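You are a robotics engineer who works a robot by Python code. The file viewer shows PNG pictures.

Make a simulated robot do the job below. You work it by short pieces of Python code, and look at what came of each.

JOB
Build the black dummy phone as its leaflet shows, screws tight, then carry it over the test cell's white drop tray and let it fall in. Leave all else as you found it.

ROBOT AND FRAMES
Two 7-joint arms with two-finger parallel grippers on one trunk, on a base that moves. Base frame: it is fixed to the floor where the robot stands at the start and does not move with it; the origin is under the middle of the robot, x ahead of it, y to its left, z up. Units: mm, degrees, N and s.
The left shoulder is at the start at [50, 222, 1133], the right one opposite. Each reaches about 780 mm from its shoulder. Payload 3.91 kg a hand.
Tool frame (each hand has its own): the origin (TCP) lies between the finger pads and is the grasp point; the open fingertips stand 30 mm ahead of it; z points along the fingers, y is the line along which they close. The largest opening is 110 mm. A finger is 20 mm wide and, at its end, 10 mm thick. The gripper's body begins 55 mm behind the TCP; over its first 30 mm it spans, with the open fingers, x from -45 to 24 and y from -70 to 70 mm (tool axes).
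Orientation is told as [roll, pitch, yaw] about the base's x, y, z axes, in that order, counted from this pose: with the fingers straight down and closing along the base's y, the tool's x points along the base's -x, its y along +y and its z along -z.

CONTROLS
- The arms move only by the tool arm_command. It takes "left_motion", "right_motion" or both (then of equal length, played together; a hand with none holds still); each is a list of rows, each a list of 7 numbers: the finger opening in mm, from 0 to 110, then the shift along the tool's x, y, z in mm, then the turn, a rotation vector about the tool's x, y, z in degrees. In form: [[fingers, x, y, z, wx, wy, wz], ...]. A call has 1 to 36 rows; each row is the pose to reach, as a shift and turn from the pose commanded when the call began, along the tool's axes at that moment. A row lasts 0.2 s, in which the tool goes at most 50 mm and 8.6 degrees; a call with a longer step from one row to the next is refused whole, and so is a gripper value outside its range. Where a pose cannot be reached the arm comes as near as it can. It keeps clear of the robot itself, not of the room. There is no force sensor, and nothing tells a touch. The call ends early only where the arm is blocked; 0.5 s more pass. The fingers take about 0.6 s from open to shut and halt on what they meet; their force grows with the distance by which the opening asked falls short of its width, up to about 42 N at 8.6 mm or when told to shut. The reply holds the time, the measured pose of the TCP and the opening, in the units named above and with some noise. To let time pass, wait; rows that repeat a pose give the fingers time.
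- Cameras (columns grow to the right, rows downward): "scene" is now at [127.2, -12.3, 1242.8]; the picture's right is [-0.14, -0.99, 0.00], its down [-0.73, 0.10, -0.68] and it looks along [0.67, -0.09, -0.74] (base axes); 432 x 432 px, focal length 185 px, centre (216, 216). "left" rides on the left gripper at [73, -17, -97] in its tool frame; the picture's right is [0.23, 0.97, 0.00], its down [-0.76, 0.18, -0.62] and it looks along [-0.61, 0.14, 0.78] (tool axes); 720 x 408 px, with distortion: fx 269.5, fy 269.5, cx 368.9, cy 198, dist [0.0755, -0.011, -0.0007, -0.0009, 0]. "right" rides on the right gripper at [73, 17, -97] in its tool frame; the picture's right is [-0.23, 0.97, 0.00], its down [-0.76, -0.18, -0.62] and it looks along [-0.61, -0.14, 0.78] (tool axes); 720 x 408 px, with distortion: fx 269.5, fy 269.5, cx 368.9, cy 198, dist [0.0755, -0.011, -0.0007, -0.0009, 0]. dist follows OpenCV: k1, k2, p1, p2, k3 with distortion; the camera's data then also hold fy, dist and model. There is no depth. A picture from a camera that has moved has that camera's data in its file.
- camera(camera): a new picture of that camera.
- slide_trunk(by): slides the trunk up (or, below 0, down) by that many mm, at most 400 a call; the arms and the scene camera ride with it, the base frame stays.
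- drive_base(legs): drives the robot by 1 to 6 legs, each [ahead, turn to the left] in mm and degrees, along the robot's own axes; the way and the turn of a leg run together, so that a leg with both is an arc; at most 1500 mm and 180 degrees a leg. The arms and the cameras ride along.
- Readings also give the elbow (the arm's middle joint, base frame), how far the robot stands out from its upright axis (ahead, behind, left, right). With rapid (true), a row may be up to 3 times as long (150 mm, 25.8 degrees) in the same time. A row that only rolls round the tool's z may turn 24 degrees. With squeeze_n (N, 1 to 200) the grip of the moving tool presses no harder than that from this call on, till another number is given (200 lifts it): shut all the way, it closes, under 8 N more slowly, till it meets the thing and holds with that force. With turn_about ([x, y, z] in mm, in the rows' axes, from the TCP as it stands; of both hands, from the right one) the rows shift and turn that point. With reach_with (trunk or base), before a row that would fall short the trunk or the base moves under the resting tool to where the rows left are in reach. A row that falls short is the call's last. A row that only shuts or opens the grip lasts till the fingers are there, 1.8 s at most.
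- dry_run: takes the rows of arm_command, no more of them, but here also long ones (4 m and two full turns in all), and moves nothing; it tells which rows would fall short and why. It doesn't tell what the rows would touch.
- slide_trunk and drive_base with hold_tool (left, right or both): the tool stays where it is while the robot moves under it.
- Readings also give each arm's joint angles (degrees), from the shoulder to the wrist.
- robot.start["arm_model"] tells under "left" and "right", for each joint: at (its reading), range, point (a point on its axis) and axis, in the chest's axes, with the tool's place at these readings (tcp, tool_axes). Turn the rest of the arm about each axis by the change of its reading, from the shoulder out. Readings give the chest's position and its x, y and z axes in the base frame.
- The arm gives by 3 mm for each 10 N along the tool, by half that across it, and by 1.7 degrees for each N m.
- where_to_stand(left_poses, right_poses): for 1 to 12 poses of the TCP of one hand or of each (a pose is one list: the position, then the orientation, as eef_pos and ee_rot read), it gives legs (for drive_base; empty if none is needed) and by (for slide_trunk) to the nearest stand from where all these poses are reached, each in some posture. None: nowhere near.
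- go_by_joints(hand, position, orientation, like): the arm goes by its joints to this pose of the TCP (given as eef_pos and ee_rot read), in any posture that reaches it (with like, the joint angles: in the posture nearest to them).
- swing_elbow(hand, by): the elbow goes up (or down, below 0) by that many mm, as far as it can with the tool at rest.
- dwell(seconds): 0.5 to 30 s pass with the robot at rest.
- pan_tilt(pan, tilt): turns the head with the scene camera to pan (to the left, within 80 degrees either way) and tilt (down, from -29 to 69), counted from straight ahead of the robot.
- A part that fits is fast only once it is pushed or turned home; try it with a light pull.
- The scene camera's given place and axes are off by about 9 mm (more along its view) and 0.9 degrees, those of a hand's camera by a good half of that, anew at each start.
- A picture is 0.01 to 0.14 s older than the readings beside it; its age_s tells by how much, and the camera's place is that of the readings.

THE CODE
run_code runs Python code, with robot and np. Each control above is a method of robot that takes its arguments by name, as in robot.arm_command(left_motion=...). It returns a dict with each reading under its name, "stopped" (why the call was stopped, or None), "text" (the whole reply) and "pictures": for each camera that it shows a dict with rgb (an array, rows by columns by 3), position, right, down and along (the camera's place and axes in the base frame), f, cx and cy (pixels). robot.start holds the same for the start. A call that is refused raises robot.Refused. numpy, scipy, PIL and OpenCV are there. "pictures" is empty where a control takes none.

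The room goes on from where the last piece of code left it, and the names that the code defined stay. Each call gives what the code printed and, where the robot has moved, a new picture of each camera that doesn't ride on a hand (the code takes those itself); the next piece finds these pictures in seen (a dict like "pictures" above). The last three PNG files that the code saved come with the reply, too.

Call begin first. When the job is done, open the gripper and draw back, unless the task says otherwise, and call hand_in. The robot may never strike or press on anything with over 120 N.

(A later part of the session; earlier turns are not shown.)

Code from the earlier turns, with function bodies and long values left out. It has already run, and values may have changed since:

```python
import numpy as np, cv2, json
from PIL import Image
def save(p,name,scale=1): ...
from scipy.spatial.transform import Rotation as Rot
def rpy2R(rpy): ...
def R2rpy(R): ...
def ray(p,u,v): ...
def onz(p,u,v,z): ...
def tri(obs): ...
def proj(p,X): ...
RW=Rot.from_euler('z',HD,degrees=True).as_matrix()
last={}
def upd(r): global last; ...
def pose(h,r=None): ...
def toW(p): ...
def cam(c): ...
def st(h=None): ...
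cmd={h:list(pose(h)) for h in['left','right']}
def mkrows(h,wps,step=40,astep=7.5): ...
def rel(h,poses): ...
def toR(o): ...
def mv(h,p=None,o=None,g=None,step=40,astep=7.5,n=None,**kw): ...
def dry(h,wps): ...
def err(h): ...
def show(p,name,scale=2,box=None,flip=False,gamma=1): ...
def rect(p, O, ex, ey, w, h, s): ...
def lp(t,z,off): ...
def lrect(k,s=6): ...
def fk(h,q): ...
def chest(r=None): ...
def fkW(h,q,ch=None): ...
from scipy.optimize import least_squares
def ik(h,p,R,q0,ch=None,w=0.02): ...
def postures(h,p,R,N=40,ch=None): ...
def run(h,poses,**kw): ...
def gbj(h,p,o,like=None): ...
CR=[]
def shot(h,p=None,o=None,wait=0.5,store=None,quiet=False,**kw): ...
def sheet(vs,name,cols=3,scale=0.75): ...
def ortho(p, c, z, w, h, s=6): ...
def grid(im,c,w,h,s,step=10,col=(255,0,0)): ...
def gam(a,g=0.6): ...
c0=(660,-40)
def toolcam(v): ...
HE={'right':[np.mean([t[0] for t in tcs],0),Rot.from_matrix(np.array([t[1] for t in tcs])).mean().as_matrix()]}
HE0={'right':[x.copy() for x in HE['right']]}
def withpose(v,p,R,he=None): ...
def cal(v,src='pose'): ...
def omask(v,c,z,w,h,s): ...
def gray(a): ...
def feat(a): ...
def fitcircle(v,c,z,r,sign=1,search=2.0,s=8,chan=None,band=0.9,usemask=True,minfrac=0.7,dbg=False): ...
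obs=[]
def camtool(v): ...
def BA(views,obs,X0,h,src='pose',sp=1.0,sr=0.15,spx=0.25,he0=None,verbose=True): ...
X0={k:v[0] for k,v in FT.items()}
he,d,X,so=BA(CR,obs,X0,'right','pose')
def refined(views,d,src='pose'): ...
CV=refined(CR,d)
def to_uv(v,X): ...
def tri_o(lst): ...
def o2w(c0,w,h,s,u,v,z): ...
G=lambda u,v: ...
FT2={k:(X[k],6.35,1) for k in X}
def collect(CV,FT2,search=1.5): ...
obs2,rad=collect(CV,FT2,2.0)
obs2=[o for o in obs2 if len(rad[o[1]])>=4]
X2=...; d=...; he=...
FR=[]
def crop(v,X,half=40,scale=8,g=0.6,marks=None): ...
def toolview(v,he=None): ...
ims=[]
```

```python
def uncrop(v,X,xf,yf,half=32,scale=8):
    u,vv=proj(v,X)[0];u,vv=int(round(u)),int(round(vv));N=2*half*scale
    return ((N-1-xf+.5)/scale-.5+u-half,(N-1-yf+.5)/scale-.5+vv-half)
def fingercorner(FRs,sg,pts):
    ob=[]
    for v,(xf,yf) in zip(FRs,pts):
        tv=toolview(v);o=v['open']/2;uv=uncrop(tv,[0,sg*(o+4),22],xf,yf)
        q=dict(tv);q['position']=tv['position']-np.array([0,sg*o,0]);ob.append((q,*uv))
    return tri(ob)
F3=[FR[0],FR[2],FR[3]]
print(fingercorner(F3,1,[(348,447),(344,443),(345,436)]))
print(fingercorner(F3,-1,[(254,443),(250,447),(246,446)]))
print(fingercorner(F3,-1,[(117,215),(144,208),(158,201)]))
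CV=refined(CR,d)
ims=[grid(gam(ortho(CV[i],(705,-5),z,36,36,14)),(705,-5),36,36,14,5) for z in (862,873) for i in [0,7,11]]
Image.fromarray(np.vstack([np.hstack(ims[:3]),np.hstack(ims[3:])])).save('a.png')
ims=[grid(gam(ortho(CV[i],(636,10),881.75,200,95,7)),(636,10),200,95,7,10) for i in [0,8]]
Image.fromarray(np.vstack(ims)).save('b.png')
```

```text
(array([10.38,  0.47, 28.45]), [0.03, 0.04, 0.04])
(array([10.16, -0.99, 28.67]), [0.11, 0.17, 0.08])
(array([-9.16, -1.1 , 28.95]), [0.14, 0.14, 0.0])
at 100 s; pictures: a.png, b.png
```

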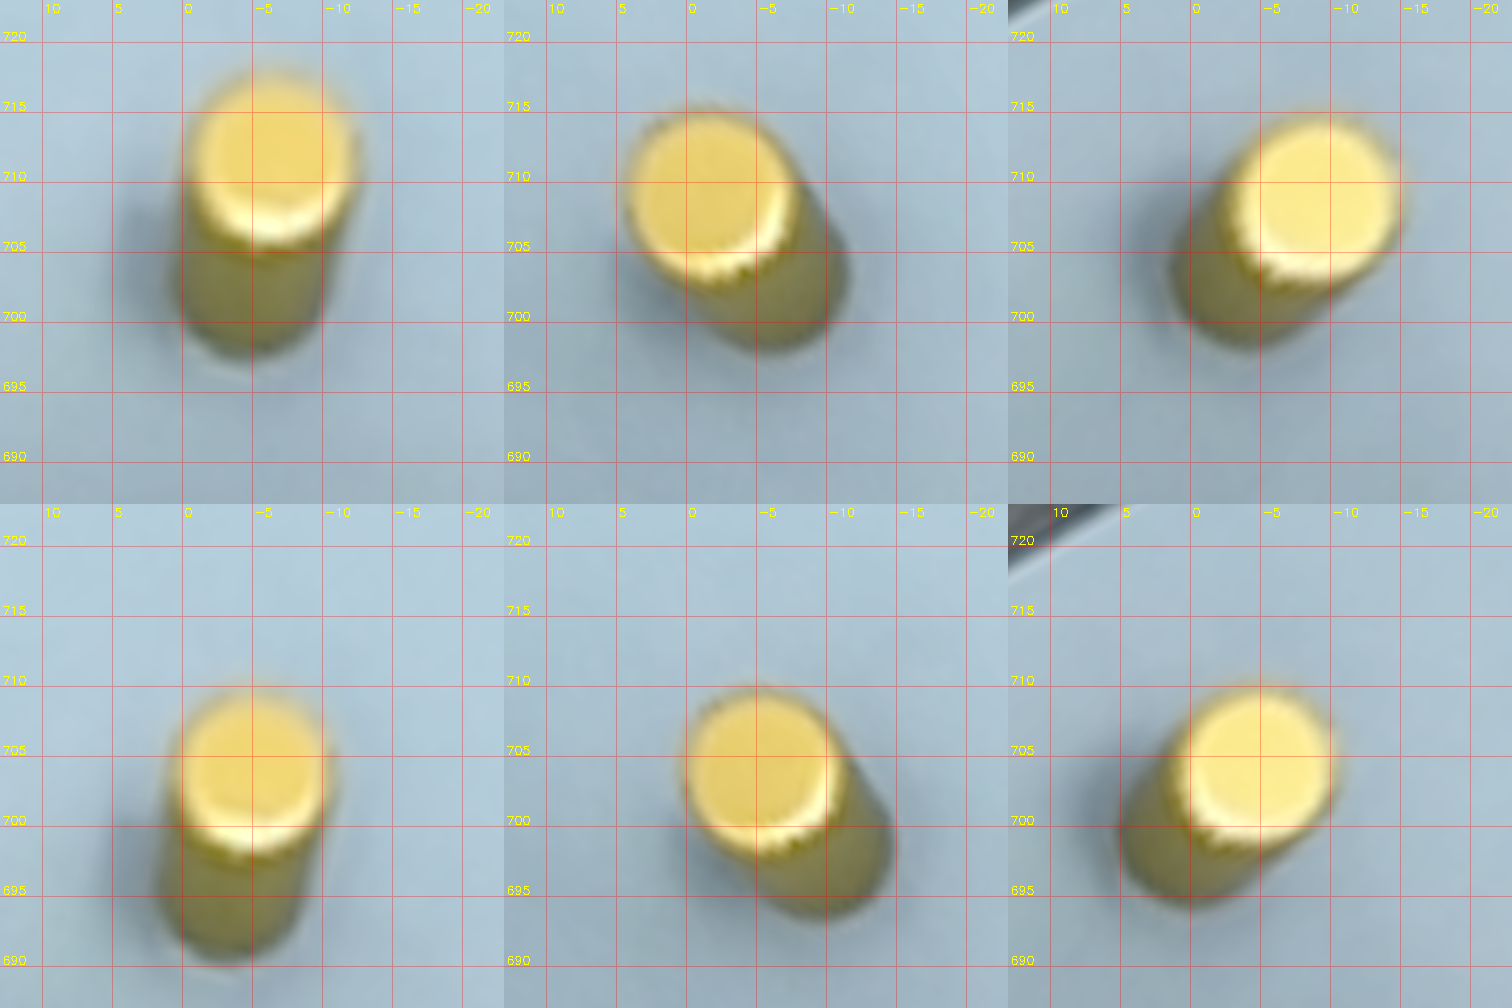

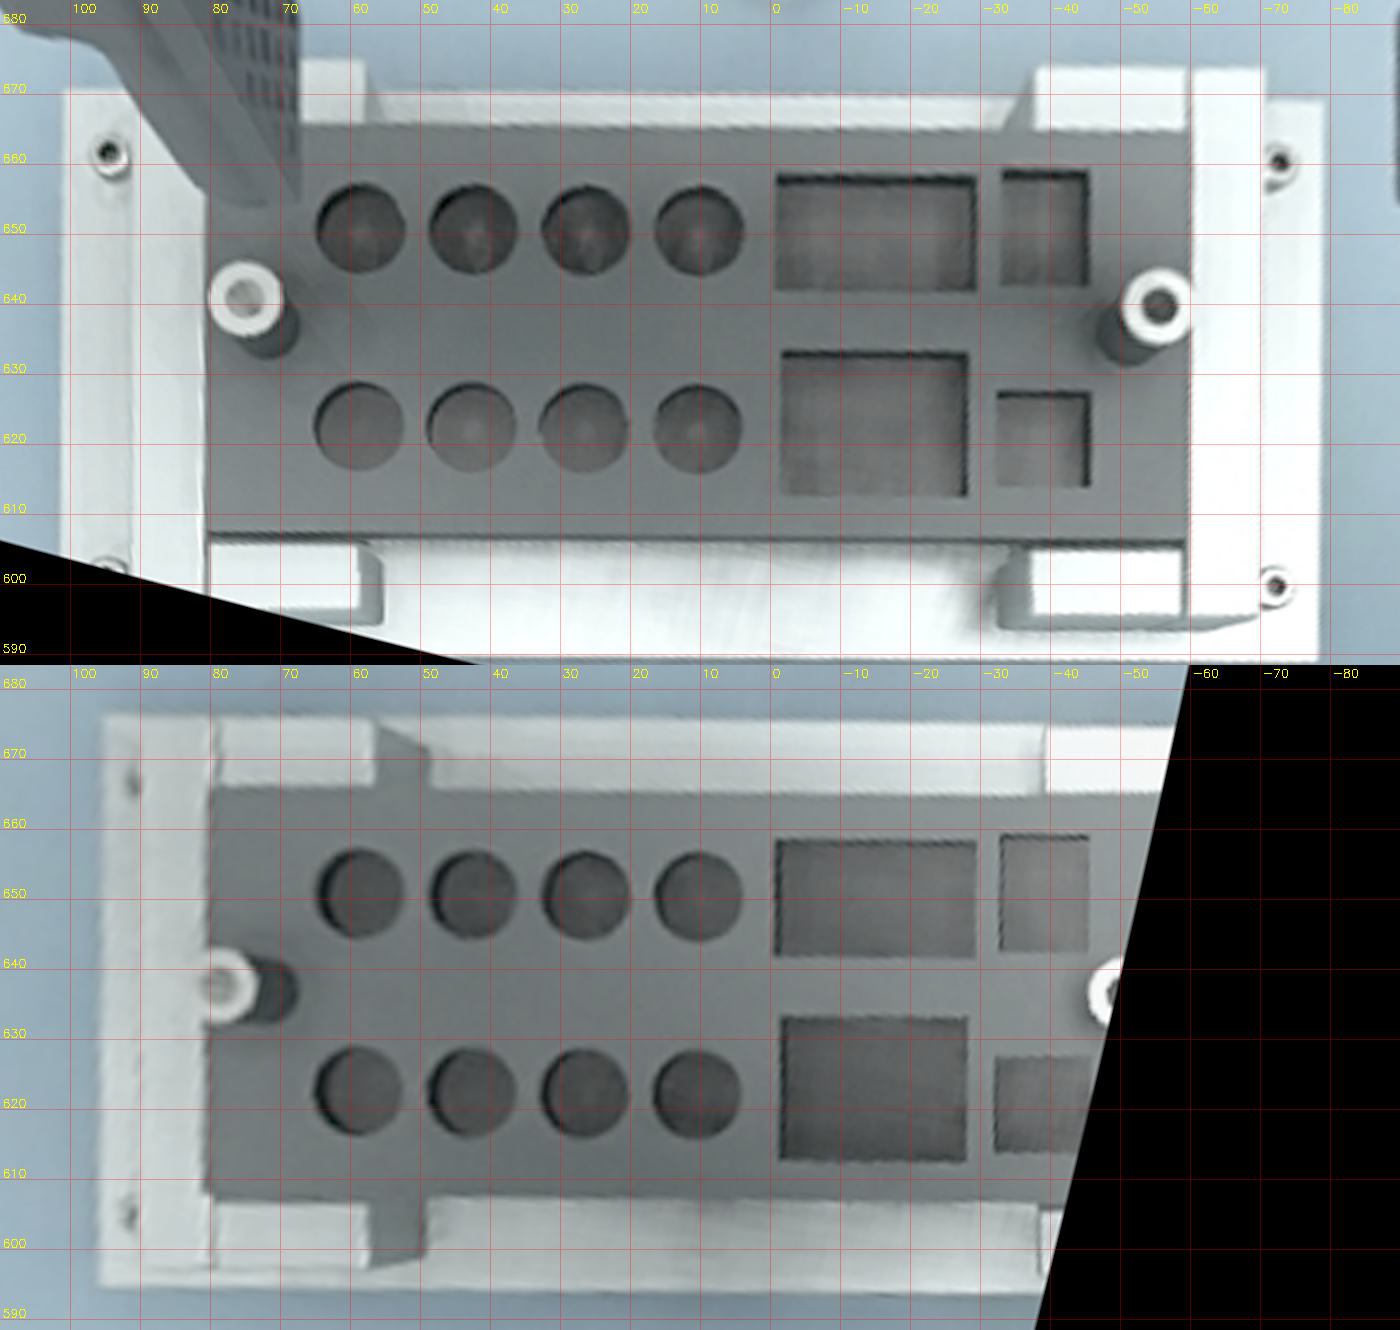

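```python
def fobs(FRs,sg,sx,pts):
    return [(v,sg,sx,np.array(uncrop(toolview(v),[0,sg*(v['open']/2+4),22],*p))) for v,p in zip(FRs,pts)]
FO={'right':fobs(F3,1,1,[(348,447),(344,443),(345,436)])+fobs(F3,-1,1,[(254,443),(250,447),(246,446)])+fobs(F3,-1,-1,[(117,215),(144,208),(158,201)])}
def BA2(views,obs,X0,h,fixmap=False,sp=0.7,sr=0.1,spx=0.15):
    keys=sorted(set(o[1] for o in obs));ki={k:i for i,k in enumerate(keys)};n=len(views)
    base=[v['pose'] for v in views];t0,Rh0=HE0[h]
    byv=[[o for o in obs if o[0]==i] for i in range(n)]
    idx=[np.array([ki[o[1]] for o in b],int) for b in byv];uvs=[np.array([o[2] for o in b]).reshape(-1,2) for b in byv]
    XX=np.array([X0[k] for k in keys],float)
    def unpack(x):
        he=[t0+x[:3],Rot.from_rotvec(np.radians(x[3:6])).as_matrix()@Rh0];d=x[8:8+6*n].reshape(n,6)
        X=x[8+6*n:].reshape(-1,3) if not fixmap else XX
        return he,d,X
    def f(x):
        he,d,X=unpack(x);out=[];dd=d.copy()
        if fixmap: dd=d+x[8+6*n:]
        dR=Rot.from_rotvec(np.radians(dd[:,3:])).as_matrix()
        for i,v in enumerate(views):
            if len(idx[i]): out.append(((proj(withpose(v,base[i][0]+dd[i,:3],dR[i]@base[i][1],he),X[idx[i]])-uvs[i])/spx).ravel())
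        for v,sg,sx,uv in FO.get(h,[]):
            out.append((proj(toolview(v,he),[sx*x[6],sg*(v['open']/2+x[7]),29.8])[0]-uv)/0.3)
        if not fixmap:
            D=lambda a,b:np.linalg.norm(X[ki[a]]-X[ki[b]])
            out.append(np.array([D('f0','f3')-48,D('n0','n3')-48,D('f0','n0')-28,D('f3','n3')-28,D('bL','bR')-122])/0.05)
        else: out.append(x[8+6*n:]/np.array([3,3,3,.3,.3,.3]))
        return np.r_[np.concatenate(out),(d[:,:3]/sp).ravel(),(d[:,3:]/sr).ravel(),x[:3]/8,x[3:6]/1.0,(x[6]-9.7)/.3,(x[7]-.75)/.3]
    x0=np.r_[np.zeros(6),9.7,.75,np.zeros(6*n),XX.ravel() if not fixmap else np.zeros(6)]
    so=least_squares(f,x0,loss='soft_l1',f_scale=2);he,d,X=unpack(so.x);m=2*len(obs);cov=np.linalg.inv(so.jac.T@so.jac)
    print('px rms',np.sqrt(np.mean(so.fun[:m]**2))*spx,'he',he[0],so.x[3:8],'sd',np.sqrt(np.diag(cov))[:6],'dpos std',d[:,:3].std(0),'drot std',d[:,3:].std(0),'finger res',so.fun[m:m+2*len(FO.get(h,[]))]*.3)
    if fixmap: print('bias',so.x[8+6*n:]);d=d+so.x[8+6*n:]
    return he,d,dict(zip(keys,X)),so
he,d,MAP,so=BA2(CR,obs2,X2,'right');HE['right']=he;CV=refined(CR,d)
for k in MAP: print(k,MAP[k])
RAD={k:(float(np.mean(rad[k]))/1.007,FT2[k][2]) for k in MAP}
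```

```text
px rms 0.04545968237485922 he [ 67.62  22.61 -95.9 ] [ 0.04 -0.23  0.12  9.59  0.76] sd [0.29 0.29 0.3  0.1  0.1  0.09] dpos std [0.6  0.51 0.46] drot std [0.05 0.03 0.04] finger res [-0.03  0.   -0.02  0.06  0.17 -0.02 -0.07 -0.14  0.26  0.16 -0.21 -0.08 -0.04 -0.15  0.12  0.24  0.07 -0.03]
bL [636.93  71.42 892.39]
bR [635.61 -50.56 892.54]
f0 [650.83  58.28 881.85]
f1 [650.7   42.27 881.82]
f2 [650.51  26.26 881.88]
f3 [650.31  10.27 881.95]
n0 [622.84  58.58 881.86]
n1 [622.66  42.55 881.89]
n2 [622.48  26.56 881.93]
n3 [622.31  10.57 882.  ]
sBL [669.89 100.83 865.56]
sBR [668.46 -81.05 864.93]
sFL [604.24 101.62 865.19]
sFR [602.55 -80.39 864.78]
wh [ 595.06 -157.47  872.5 ]
at 100 s; pictures: none, as the robot has not moved
```

```python
BODY={'right':np.array([[0,0],[1440,0],[1405,60],[1245,255],[1165,275],[970,296],[432,382],[270,405],[225,412],[130,350],[150,295],[80,205],[0,120]])/2}
def vmask(v,extra=None):
    h=v['name'];m=np.ones((408,720),np.uint8);cv2.fillPoly(m,[np.round(BODY[h]).astype(np.int32)],0);m=m[::-1,::-1].copy()
    tv=toolview(v);o=v['open']/2
    boxes=[]
    for sg in (1,-1):
        boxes.append([[x,sg*(o+y),z] for x in(-10.3,10.3) for y in(-.3,11) for z in(0,30.3)])
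        boxes.append([[x,sg*(o+y),z] for x in(-12,12) for y in(-.3,19) for z in(-50,12)])
    for b in boxes+(extra or []):
        cv2.fillConvexPoly(m,np.round(cv2.convexHull(proj(tv,b).astype(np.float32))).astype(np.int32),0)
    return m
def omask(v,c,z,w,h,s):
    if 'mask' not in v: v['mask']=vmask(v)
    q=dict(v);q['rgb']=cv2.erode(v['mask']*255,np.ones((3,3),np.uint8),borderValue=0)
    return ortho(q,c,z,w,h,s)>250
ACTIVE=set(MAP)
def locate(v,keys=None,extra=None,verbose=False,search=2.5,sr=0.08,sp=1.0,guess=None):
    v['mask']=vmask(v,extra)
    pc,Rc=camtool(v) if False else v['pose']
    x=np.zeros(6) if guess is None else np.r_[guess-pc,0,0,0]
    def mk(x): return withpose(v,pc+x[:3],Rot.from_rotvec(np.radians(x[3:])).as_matrix()@Rc)
    for it in range(2):
        cv=mk(x);ob=[]
        for k in sorted(keys or ACTIVE):
            Xk=MAP[k];r,sg=RAD[k]
            if (Xk-cv['position'])@cv['along']<30: continue
            uv=proj(cv,Xk)[0]
            if not(3<uv[0]<717 and 3<uv[1]<405): continue
            o=fitcircle(cv,Xk[:2],Xk[2],r,sg,search=search if it==0 else 0.5,band=0.7,minfrac=0.85 if r<4 else 0.7)
            if o and o['rms']<0.17 and abs(o['r']-r)<0.4: ob.append((k,o['uv']))
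        if not ob: break
        XX=np.array([MAP[k] for k,_ in ob]);UV=np.array([u for _,u in ob])
        so=least_squares(lambda x:np.r_[((proj(mk(x),XX)-UV)/0.15).ravel(),x[:3]/sp,x[3:]/sr],x,loss='cauchy' if it else 'soft_l1',f_scale=2);x=so.x
    cv=mk(x);cv['tool']=(pc+x[:3],Rot.from_rotvec(np.radians(x[3:])).as_matrix()@Rc);cv['nf']=len(ob)
    cv['rms']=float(np.sqrt(np.mean((proj(cv,XX)-UV)**2))) if ob else 9
    cv['sd']=np.sqrt(np.diag(np.linalg.inv(so.jac.T@so.jac)))[:3] if ob else np.ones(3)
    if verbose: print('loc',cv['tool'][0],R2rpy(cv['tool'][1]),'vs meas',x,'n',[k for k,_ in ob],'rms %.2f'%cv['rms'],'sd',cv['sd'])
    return cv
import time
mv('right',[650,20,935],[0,0,90],g=16)
t0=time.time()
base=np.array([650,20,935.])
for dp in [(0,0,0),(0,0,0),(.4,0,0),(.8,0,0),(1.2,0,0),(1.2,.4,0),(1.2,.8,0),(.8,.8,0),(.4,.8,0),(.4,.4,0),(0,0,0),(0,0,-2),(0,0,-4),(0,0,-10),(0,0,0)]:
    c=shot('right',base+dp,None,0,quiet=True);cv=locate(c)
    print(dp,'vis',cv['tool'][0]-base,'meas',c['pose'][0]-base,cv['nf'],'%.2f'%cv['rms'],cv['sd'],last['clock'],last['chest position'])
print(time.time()-t0)
show(c,'a.png',2,flip=True,gamma=0.7);
```

```text
(0, 0, 0) vis [ 2.77  0.32 -1.05] meas [ 2.05  1.74 -0.7 ] 3 0.06 [0.09 0.21 0.45] 103.5 [122.8, -47.9, 1124.9]
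(0, 0, 0) vis [ 2.66  0.43 -0.93] meas [ 2.01  1.83 -0.7 ] 3 0.04 [0.09 0.2  0.44] 103.8 [122.8, -47.9, 1124.9]
(0.4, 0, 0) vis [ 1.62  0.61 -0.96] meas [ 2.38  0.58 -0.6 ] 3 0.05 [0.09 0.2  0.44] 104.4 [122.7, -47.8, 1124.9]
(0.8, 0, 0) vis [ 1.65  0.52 -1.06] meas [ 2.42  0.49 -0.6 ] 3 0.05 [0.09 0.2  0.44] 104.7 [122.8, -47.8, 1124.9]
(1.2, 0, 0) vis [ 1.75 -0.73 -0.82] meas [ 2.41 -0.05 -2.  ] 4 0.06 [0.09 0.14 0.33] 105.1 [122.8, -47.9, 1124.9]
(1.2, 0.4, 0) vis [ 1.62  0.38 -0.96] meas [0.95 0.68 0.4 ] 3 0.05 [0.09 0.21 0.48] 105.6 [122.8, -47.8, 1124.9]
(1.2, 0.8, 0) vis [ 1.67  0.42 -1.03] meas [0.99 0.59 0.4 ] 3 0.05 [0.09 0.22 0.48] 105.9 [122.8, -47.9, 1124.9]
(0.8, 0.8, 0) vis [ 0.73  0.53 -1.11] meas [ 0.47  0.82 -0.6 ] 3 0.02 [0.09 0.2  0.44] 106.3 [122.7, -47.8, 1124.9]
(0.4, 0.8, 0) vis [-0.17  1.13 -0.85] meas [ 0.08  0.99 -1.1 ] 3 0.05 [0.09 0.2  0.44] 106.7 [122.7, -47.8, 1124.9]
(0.4, 0.4, 0) vis [-0.31  1.35 -0.06] meas [ 0.45  1.99 -0.7 ] 3 0.06 [0.09 0.21 0.47] 107.2 [122.8, -47.8, 1124.9]
(0, 0, 0) vis [-0.32  0.39 -0.74] meas [-0.47 -0.08 -1.5 ] 2 0.03 [0.1  0.23 0.55] 107.6 [122.8, -47.9, 1124.9]
(0, 0, -2) vis [ 0.79  0.36 -3.04] meas [ 1.48  0.99 -2.9 ] 2 0.01 [0.09 0.22 0.51] 108.1 [122.8, -47.9, 1124.9]
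(0, 0, -4) vis [ 0.03  0.17 -3.82] meas [-0.37  0.5  -3.6 ] 2 0.03 [0.09 0.22 0.51] 108.8 [122.7, -47.9, 1124.9]
(0, 0, -10) vis [ 0.31  0.36 -9.54] meas [ 0.85  0.96 -9.1 ] 2 0.03 [0.09 0.22 0.49] 109.2 [122.8, -47.9, 1124.9]
(0, 0, 0) vis [-0.79 -0.67  1.13] meas [-1.91 -0.52  1.7 ] 2 0.03 [0.1  0.23 0.55] 109.9 [122.8, -47.9, 1124.9]
28.477233171463013
at 110 s; pictures: scene, a.png
```

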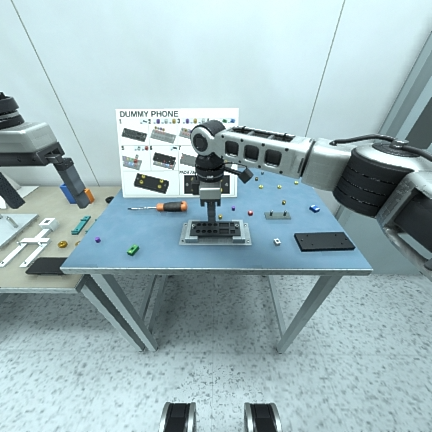

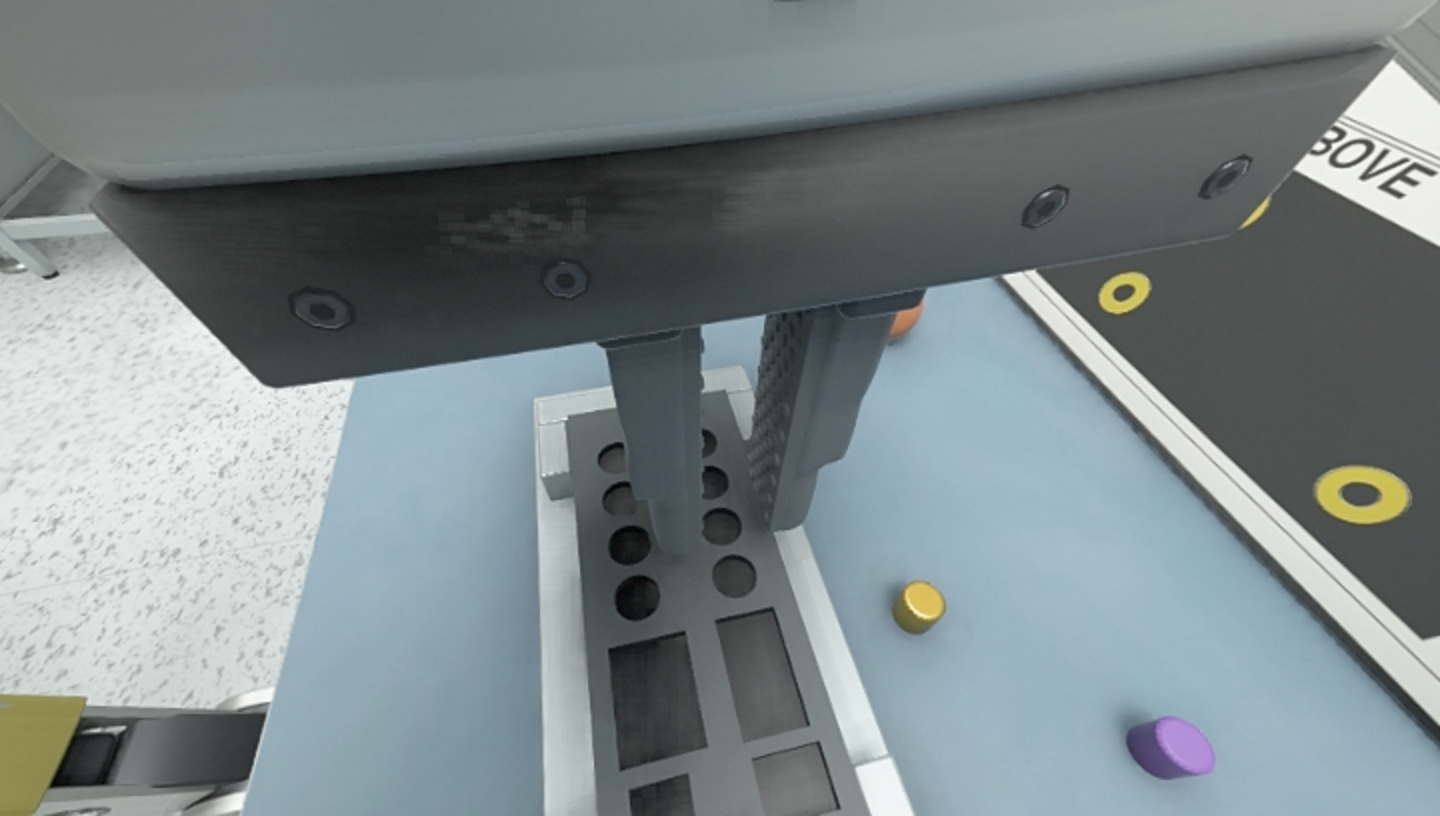

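```python
mv('right',[620,-150,1000],[0,0,0],g=110)
print(dry('left',[([520,300,1050],[0,-20,-100])]))
cmd['left']=list(pose('left'))
c=shot('left',[520,300,1050],[0,-20,-100]);B1=c
show(c,'a.png',2,flip=True);
print(robot.where_to_stand(right_poses=[list(RW@np.array([1020,-205,900.]))+[0,0,-20.9]])['text'])
```

```text
every row is in reach
True err [-0.58 -0.18 -1.9 ] [-0.08  0.11  0.07] [95.3, 72.0, -75.6, 104.2, 115.3, -99.6, -61.8]
legs: [[0.0, -26.6], [167.7, 0.0], [0.0, 86.6]]
by: 0.0
at 117 s; pictures: scene, a.png
```

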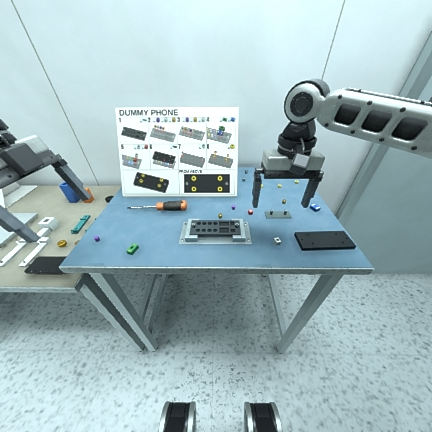

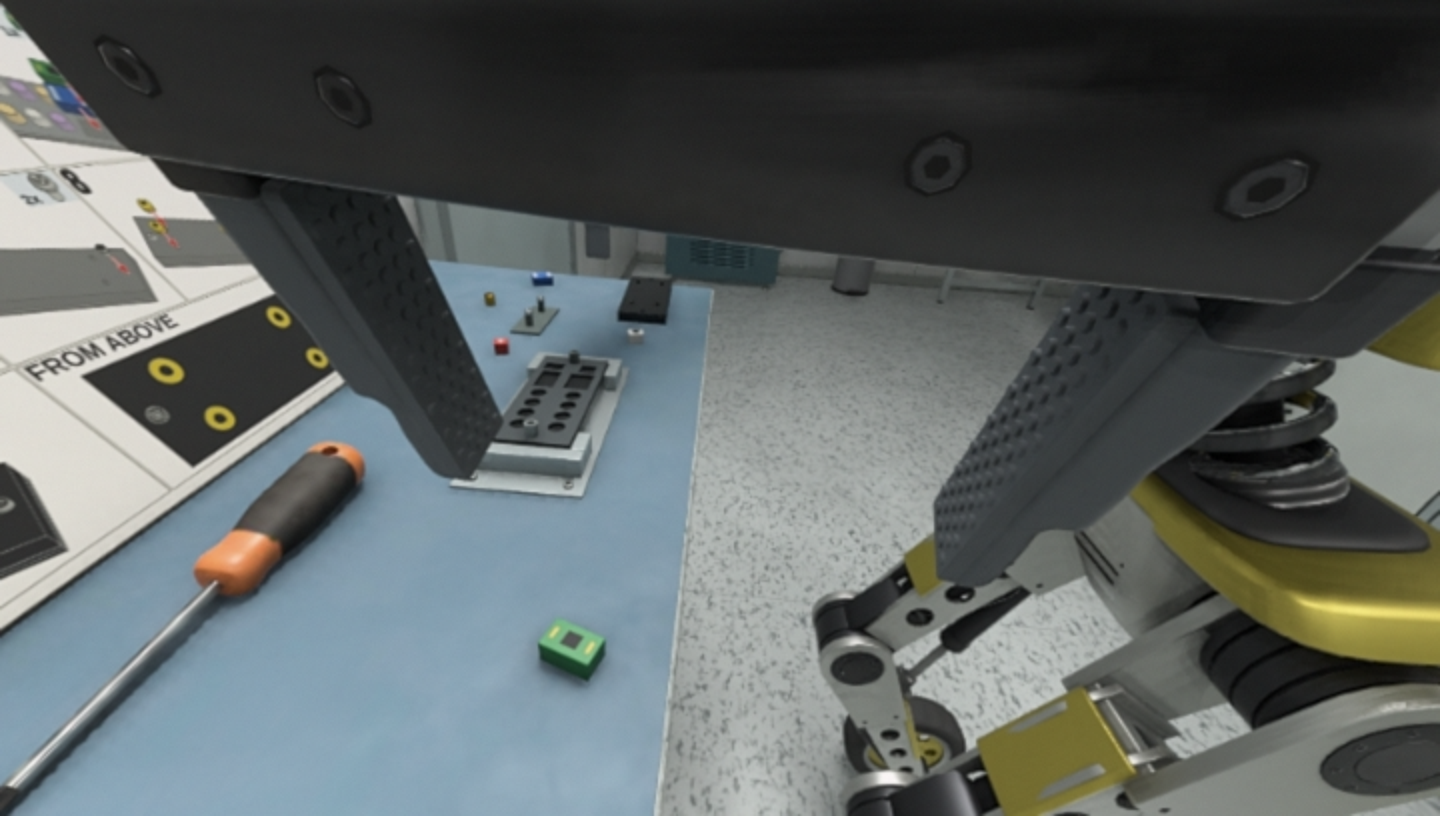

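```python
B2=shot('left',[480,380,1030],[0,-35,-125]);
B3=shot('left',[560,260,1050],[0,-35,-140]);
def annot(v,name):
    a=v['rgb'].copy();a=cv2.resize(a,None,fx=2,fy=2,interpolation=cv2.INTER_CUBIC)
    for x in [232,282,332]:
        for z in [700,800,860,950,1050]:
            uv=proj(v,[[x,0,z]])[0]*2+.5
            if abs(uv).max()<3000: cv2.circle(a,(int(uv[0]),int(uv[1])),4,(255,0,0) if z!=860 else (0,255,0),-1)
    Image.fromarray(a[::-1,::-1]).save(name)
annot(B2,'a.png');annot(B3,'b.png')
```

```text
True err [1.88 0.76 0.9 ] [-0.03  0.12 -0.16] [87.9, 77.6, -75.1, 89.6, 124.8, -113.7, -101.5]
True err [ 1.29  0.26 -0.8 ] [ 0.19  0.16 -0.07] [92.1, 50.7, -78.8, 77.4, 123.6, -113.9, -101.6]
at 120 s; pictures: scene, a.png, b.png
```

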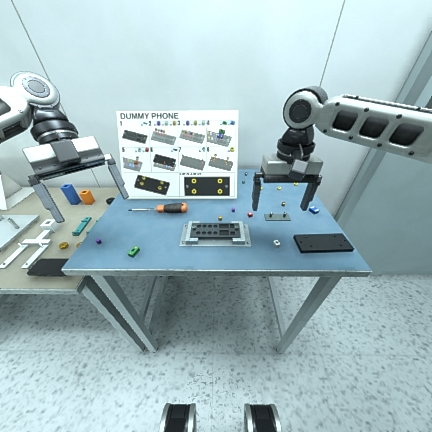

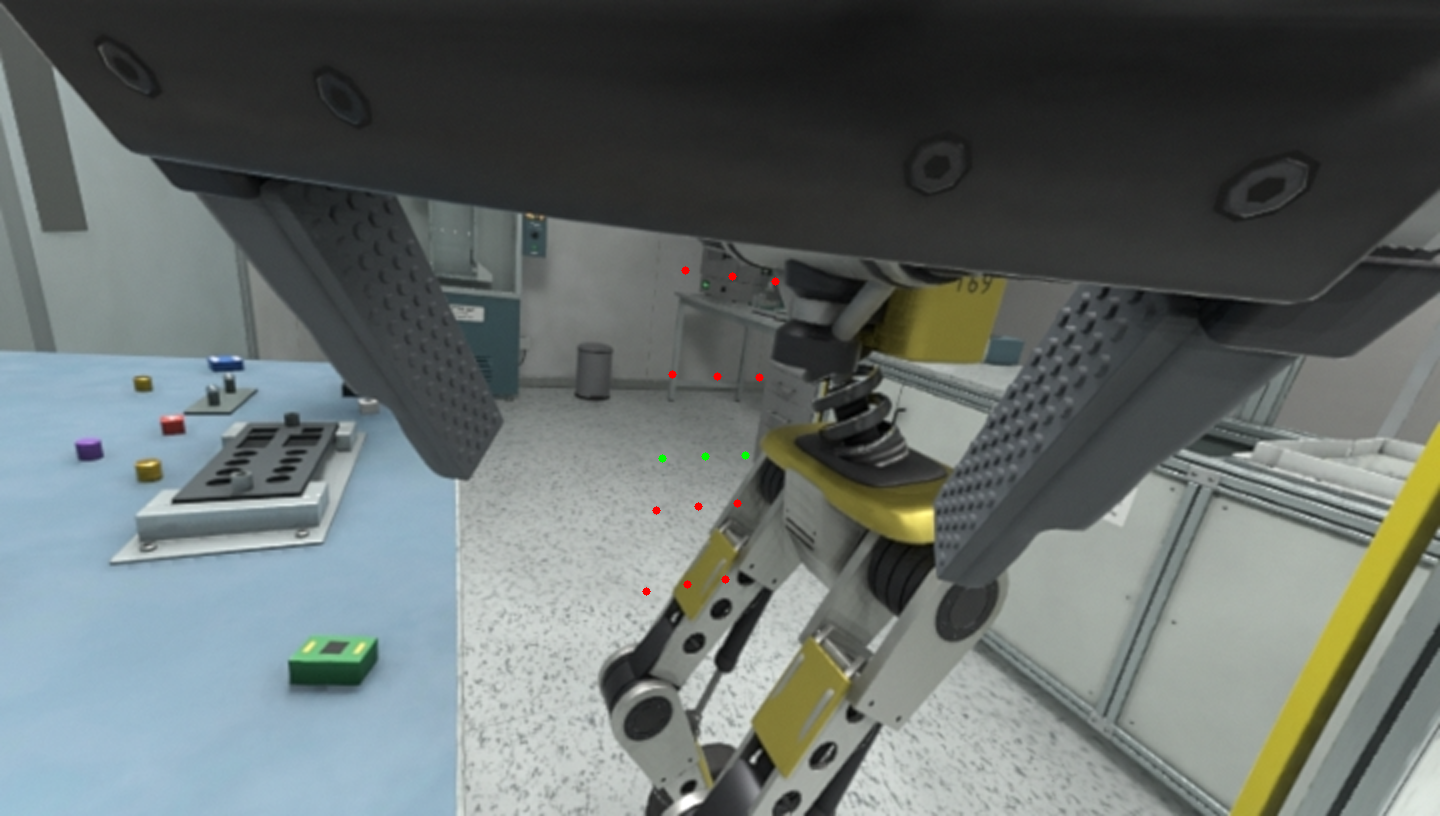

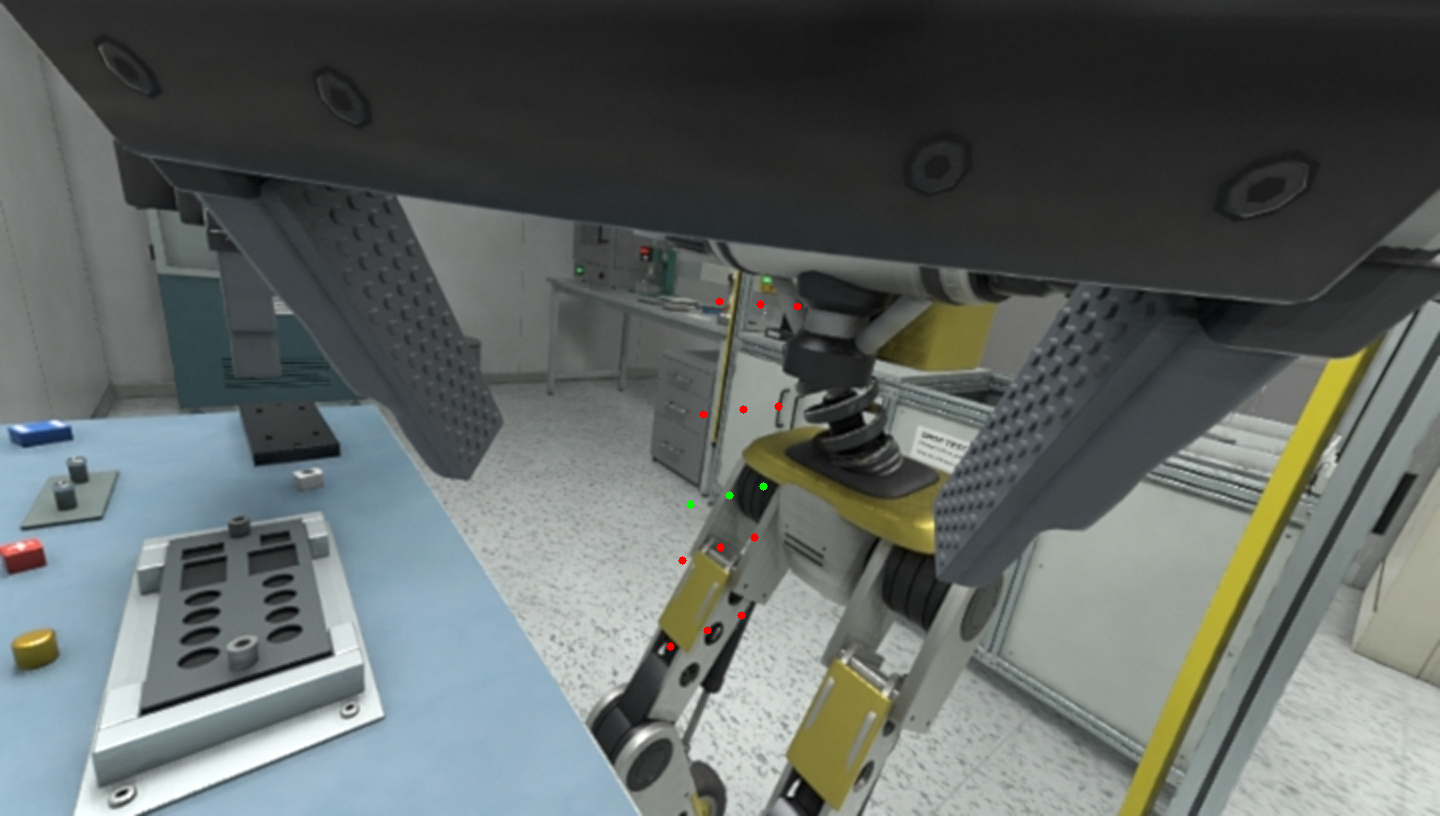

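```python
mv('left',[500,330,1030],[0,0,0],astep=7)
mv('right',[510,-260,1010],[0,0,0])
r=upd(robot.drive_base(legs=[[170,0]]));print(r['text'])
for h in cmd: cmd[h]=list(pose(h))
st()
upd(robot.pan_tilt(pan=0,tilt=50))
```

```text
clock: 127.5
left_eef_pos: [746.9, 67.4, 1031.5]
left_ee_rot: [0.1, 0.2, -21.0]
left_opening: 110.0
left_joint angles: [102.9, 74.6, -86.2, 115.4, 100.3, -103.2, 42.4]
left_elbow: [603.8, 306.0, 1150.9]
right_eef_pos: [543.1, -491.0, 1008.4]
right_ee_rot: [0.2, 0.2, -21.0]
right_opening: 110.1
right_joint angles: [96.0, 64.1, -83.2, 117.6, 98.3, -99.5, 54.1]
right_elbow: [293.7, -628.4, 1146.0]
trunk travel left (down, up): [-372.0, 111.0]
robot x, y, heading: [287.1, -108.6, -21.3]
stands out: [426.0, 293.0, 567.0, 545.0]
chest position: [285.9, -109.3, 1129.9]
chest axes: [[0.932, -0.3625, -0.0002], [0.3625, 0.932, 0.0], [0.0002, -0.0001, 1.0]]
head pan, tilt: [0.0, 40.0]
left W [ 673.71  329.41 1031.5 ] rpy [ 0.1  0.2 -0.1] open 110.0 q [102.9, 74.6, -86.2, 115.4, 100.3, -103.2, 42.4] elb [ 454.91  501.26 1150.9 ]
right W [ 682.52 -264.95 1008.4 ] rpy [ 0.2  0.2 -0.1] open 110.1 q [96.0, 64.1, -83.2, 117.6, 98.3, -99.5, 54.1] elb [ 498.55 -482.28 1146.  ]
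t 127.5 stopped None
at 129 s; pictures: scene
```

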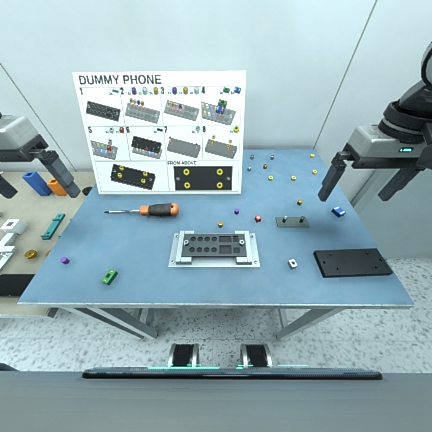

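```python
SV=[]
for p,o in [([660,-40,970],[0,0,0]),([720,-130,970],[0,0,0]),([740,-260,970],[0,0,0]),([870,-260,980],[0,-15,0]),([900,-220,980],[0,-15,45]),([760,-200,970],[0,0,70])]:
    t=dry('right',[(p,o)])
    if 'every row' not in t: print('skip',p,o,t[:200]);continue
    c=shot('right',p,o,0.5,SV)
cv=locate(SV[0],verbose=True);cv=locate(SV[1],verbose=True)
show(SV[2],'a.png',2,flip=True);show(SV[3],'b.png',2,flip=True);show(SV[4],'c.png',2,flip=True);
```

```text
True err [ 2.59  3.57 -2.3 ] [ 0.2  0.3 -0.1] [93.9, 23.4, -87.8, 111.9, 94.9, -91.9, 88.5]
True err [ 2.7   3.17 -3.8 ] [ 0.2  0.3 -0.1] [92.6, 37.1, -87.3, 106.5, 93.4, -93.4, 69.3]
True err [ 0.91 -0.32 -1.5 ] [ 0.2  0.3 -0.1] [92.6, 56.2, -87.3, 104.5, 92.9, -94.3, 48.3]
True err [ 2.11 -0.21 -1.3 ] [ 0.1  -0.2  -0.17] [93.8, 44.1, -88.9, 81.4, 83.1, -81.9, 37.6]
True err [ 0.71  0.37 -1.  ] [ 0.14 -0.14 -0.1 ] [90.5, 35.6, -83.3, 66.4, 91.4, -81.7, -14.8]
True err [ 1.3  -0.19 -1.3 ] [-0.34  0.23 -0.1 ] [91.7, 45.1, -86.5, 99.7, 91.9, -94.7, -15.6]
loc [662.32 -37.37 967.83] [ 0.19  0.26 -0.14] vs meas [-0.27 -0.94  0.13 -0.01 -0.04 -0.04] n ['bL', 'bR', 'f0', 'f1', 'f2', 'f3', 'n2', 'n3', 'sBL', 'sBR', 'sFR', 'wh'] rms 0.09 sd [0.12 0.09 0.09]
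loc [ 722.7  -126.83  966.2 ] [ 0.2  0.3 -0.1] vs meas [0. 0. 0. 0. 0. 0.] n [] rms 9.00 sd [1. 1. 1.]
at 140 s; pictures: scene, a.png, b.png, c.png
```

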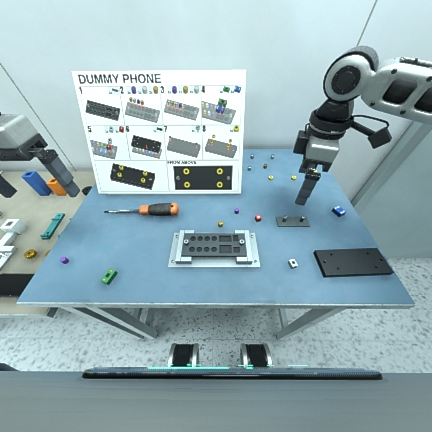

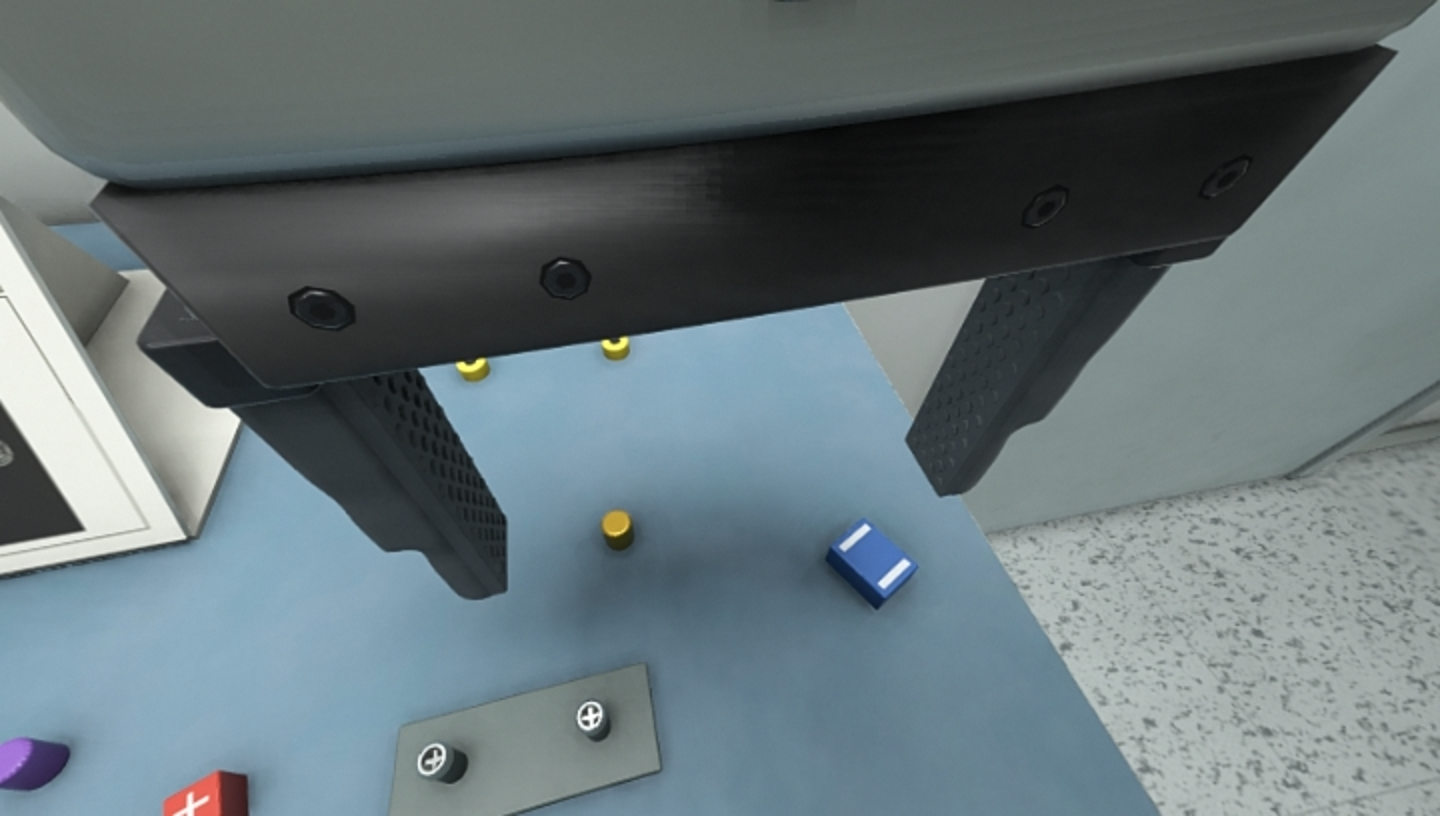

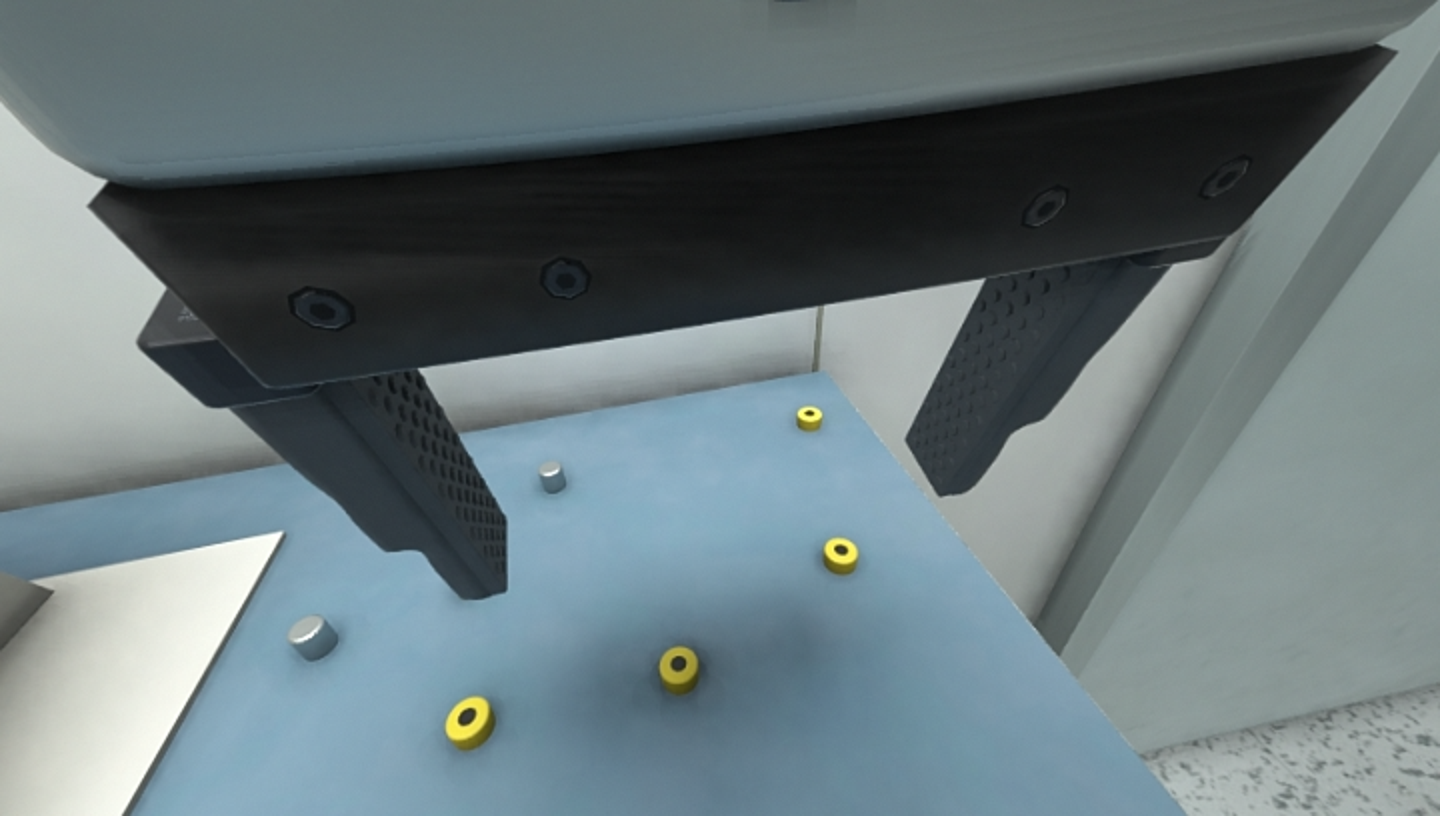

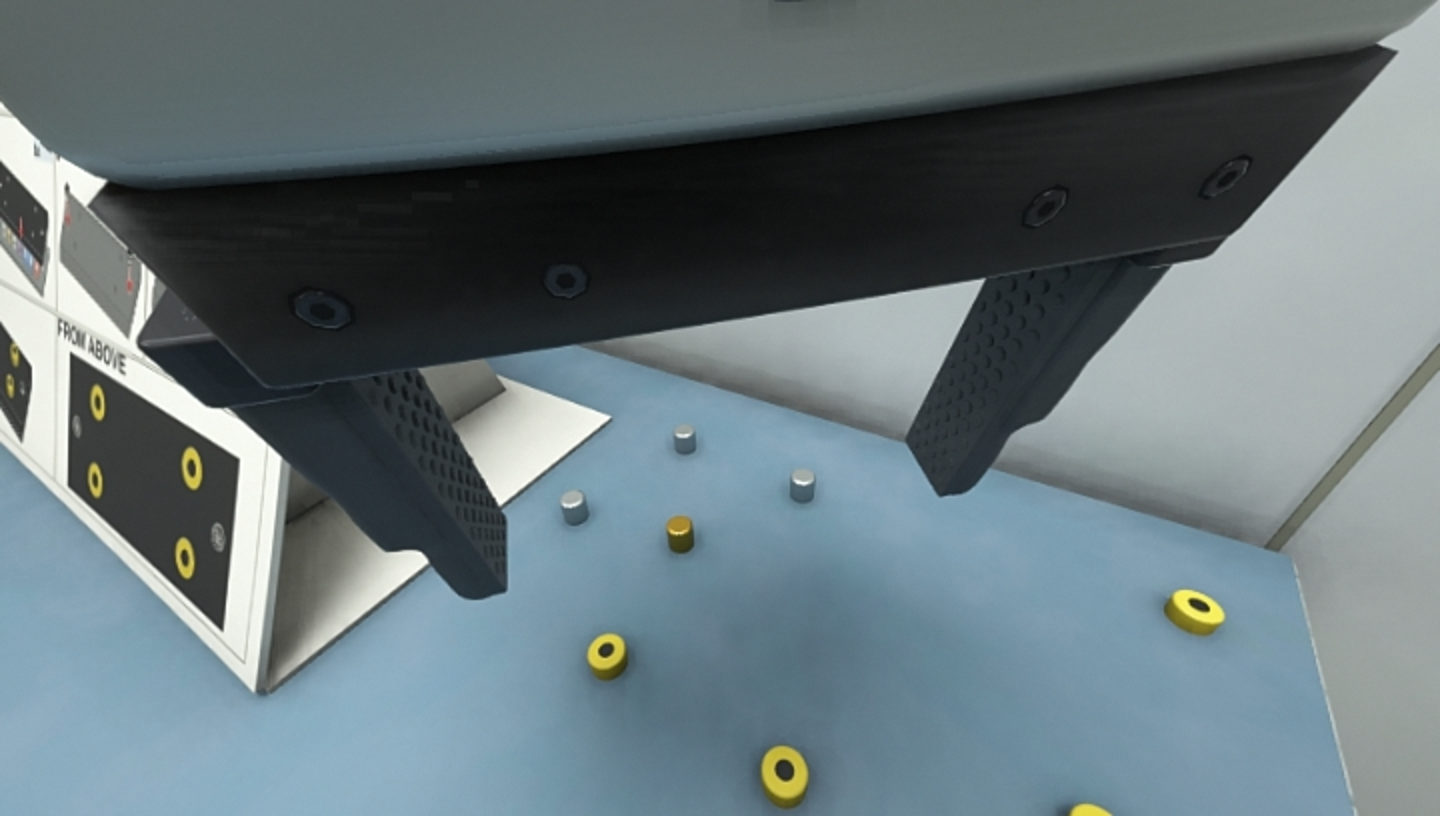

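```python
def fl(u,v): return ((1439-u+.5)/2-.5,(815-v+.5)/2-.5)
C=[cal(v) for v in SV]
def T(*l): return tri([(C[i],*fl(u,v)) for i,u,v in l])
for nm,l in dict(g1=[(3,309,629),(4,572,499)],g2=[(3,551,469),(4,803,477)],y4=[(3,467,716),(4,606,650)],y3=[(3,679,663),(4,785,770)],y1=[(3,809,413),(4,1199,605)],foot=[(3,285,532),(4,612,417)],corner=[(3,825,372),(4,1293,556)],leafBR=[(2,188,540),(4,258,692)]).items(): print(nm,T(*l))
print('g3',onz(C[4],*fl(684,432),872.5),'gold',onz(C[4],*fl(680,526),872.5),'y2',onz(C[3],*fl(842,550),869),'gold2',onz(C[2],*fl(617,523),872.5),'blue',onz(C[2],*fl(873,556),871))
print('screws',onz(C[2],*fl(432,758),880),onz(C[2],*fl(590,716),880))
show(SV[1],'a.png',2,flip=True);show(SV[5],'b.png',2,flip=True);
```

```text
g1 (array([ 937.37, -110.12,  874.94]), [0.91, 0.91])
g2 (array([1003.39, -198.28,  874.24]), [0.65, 0.65])
y4 (array([ 889.67, -170.49,  869.9 ]), [0.46, 0.46])
y3 (array([ 888.11, -241.93,  869.83]), [0.5, 0.5])
y1 (array([1014.25, -342.71,  869.32]), [0.23, 0.23])
foot (array([1010.58,  -70.95,  861.97]), [0.69, 0.69])
corner (array([1078.12, -380.92,  851.95]), [0.65, 0.65])
leafBR (array([819.65, -64.24, 860.78]), [0.6, 0.6])
g3 [1008.57 -125.9   872.5 ] gold [ 950.59 -162.17  872.5 ] y2 [ 918.93 -318.68  869.  ] gold2 [ 778.98 -228.62  872.5 ] blue [ 743.94 -320.96  871.  ]
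screws [ 714.54 -168.54  880.  ] [ 713.67 -212.84  880.  ]
at 140 s; pictures: a.png, b.png
```

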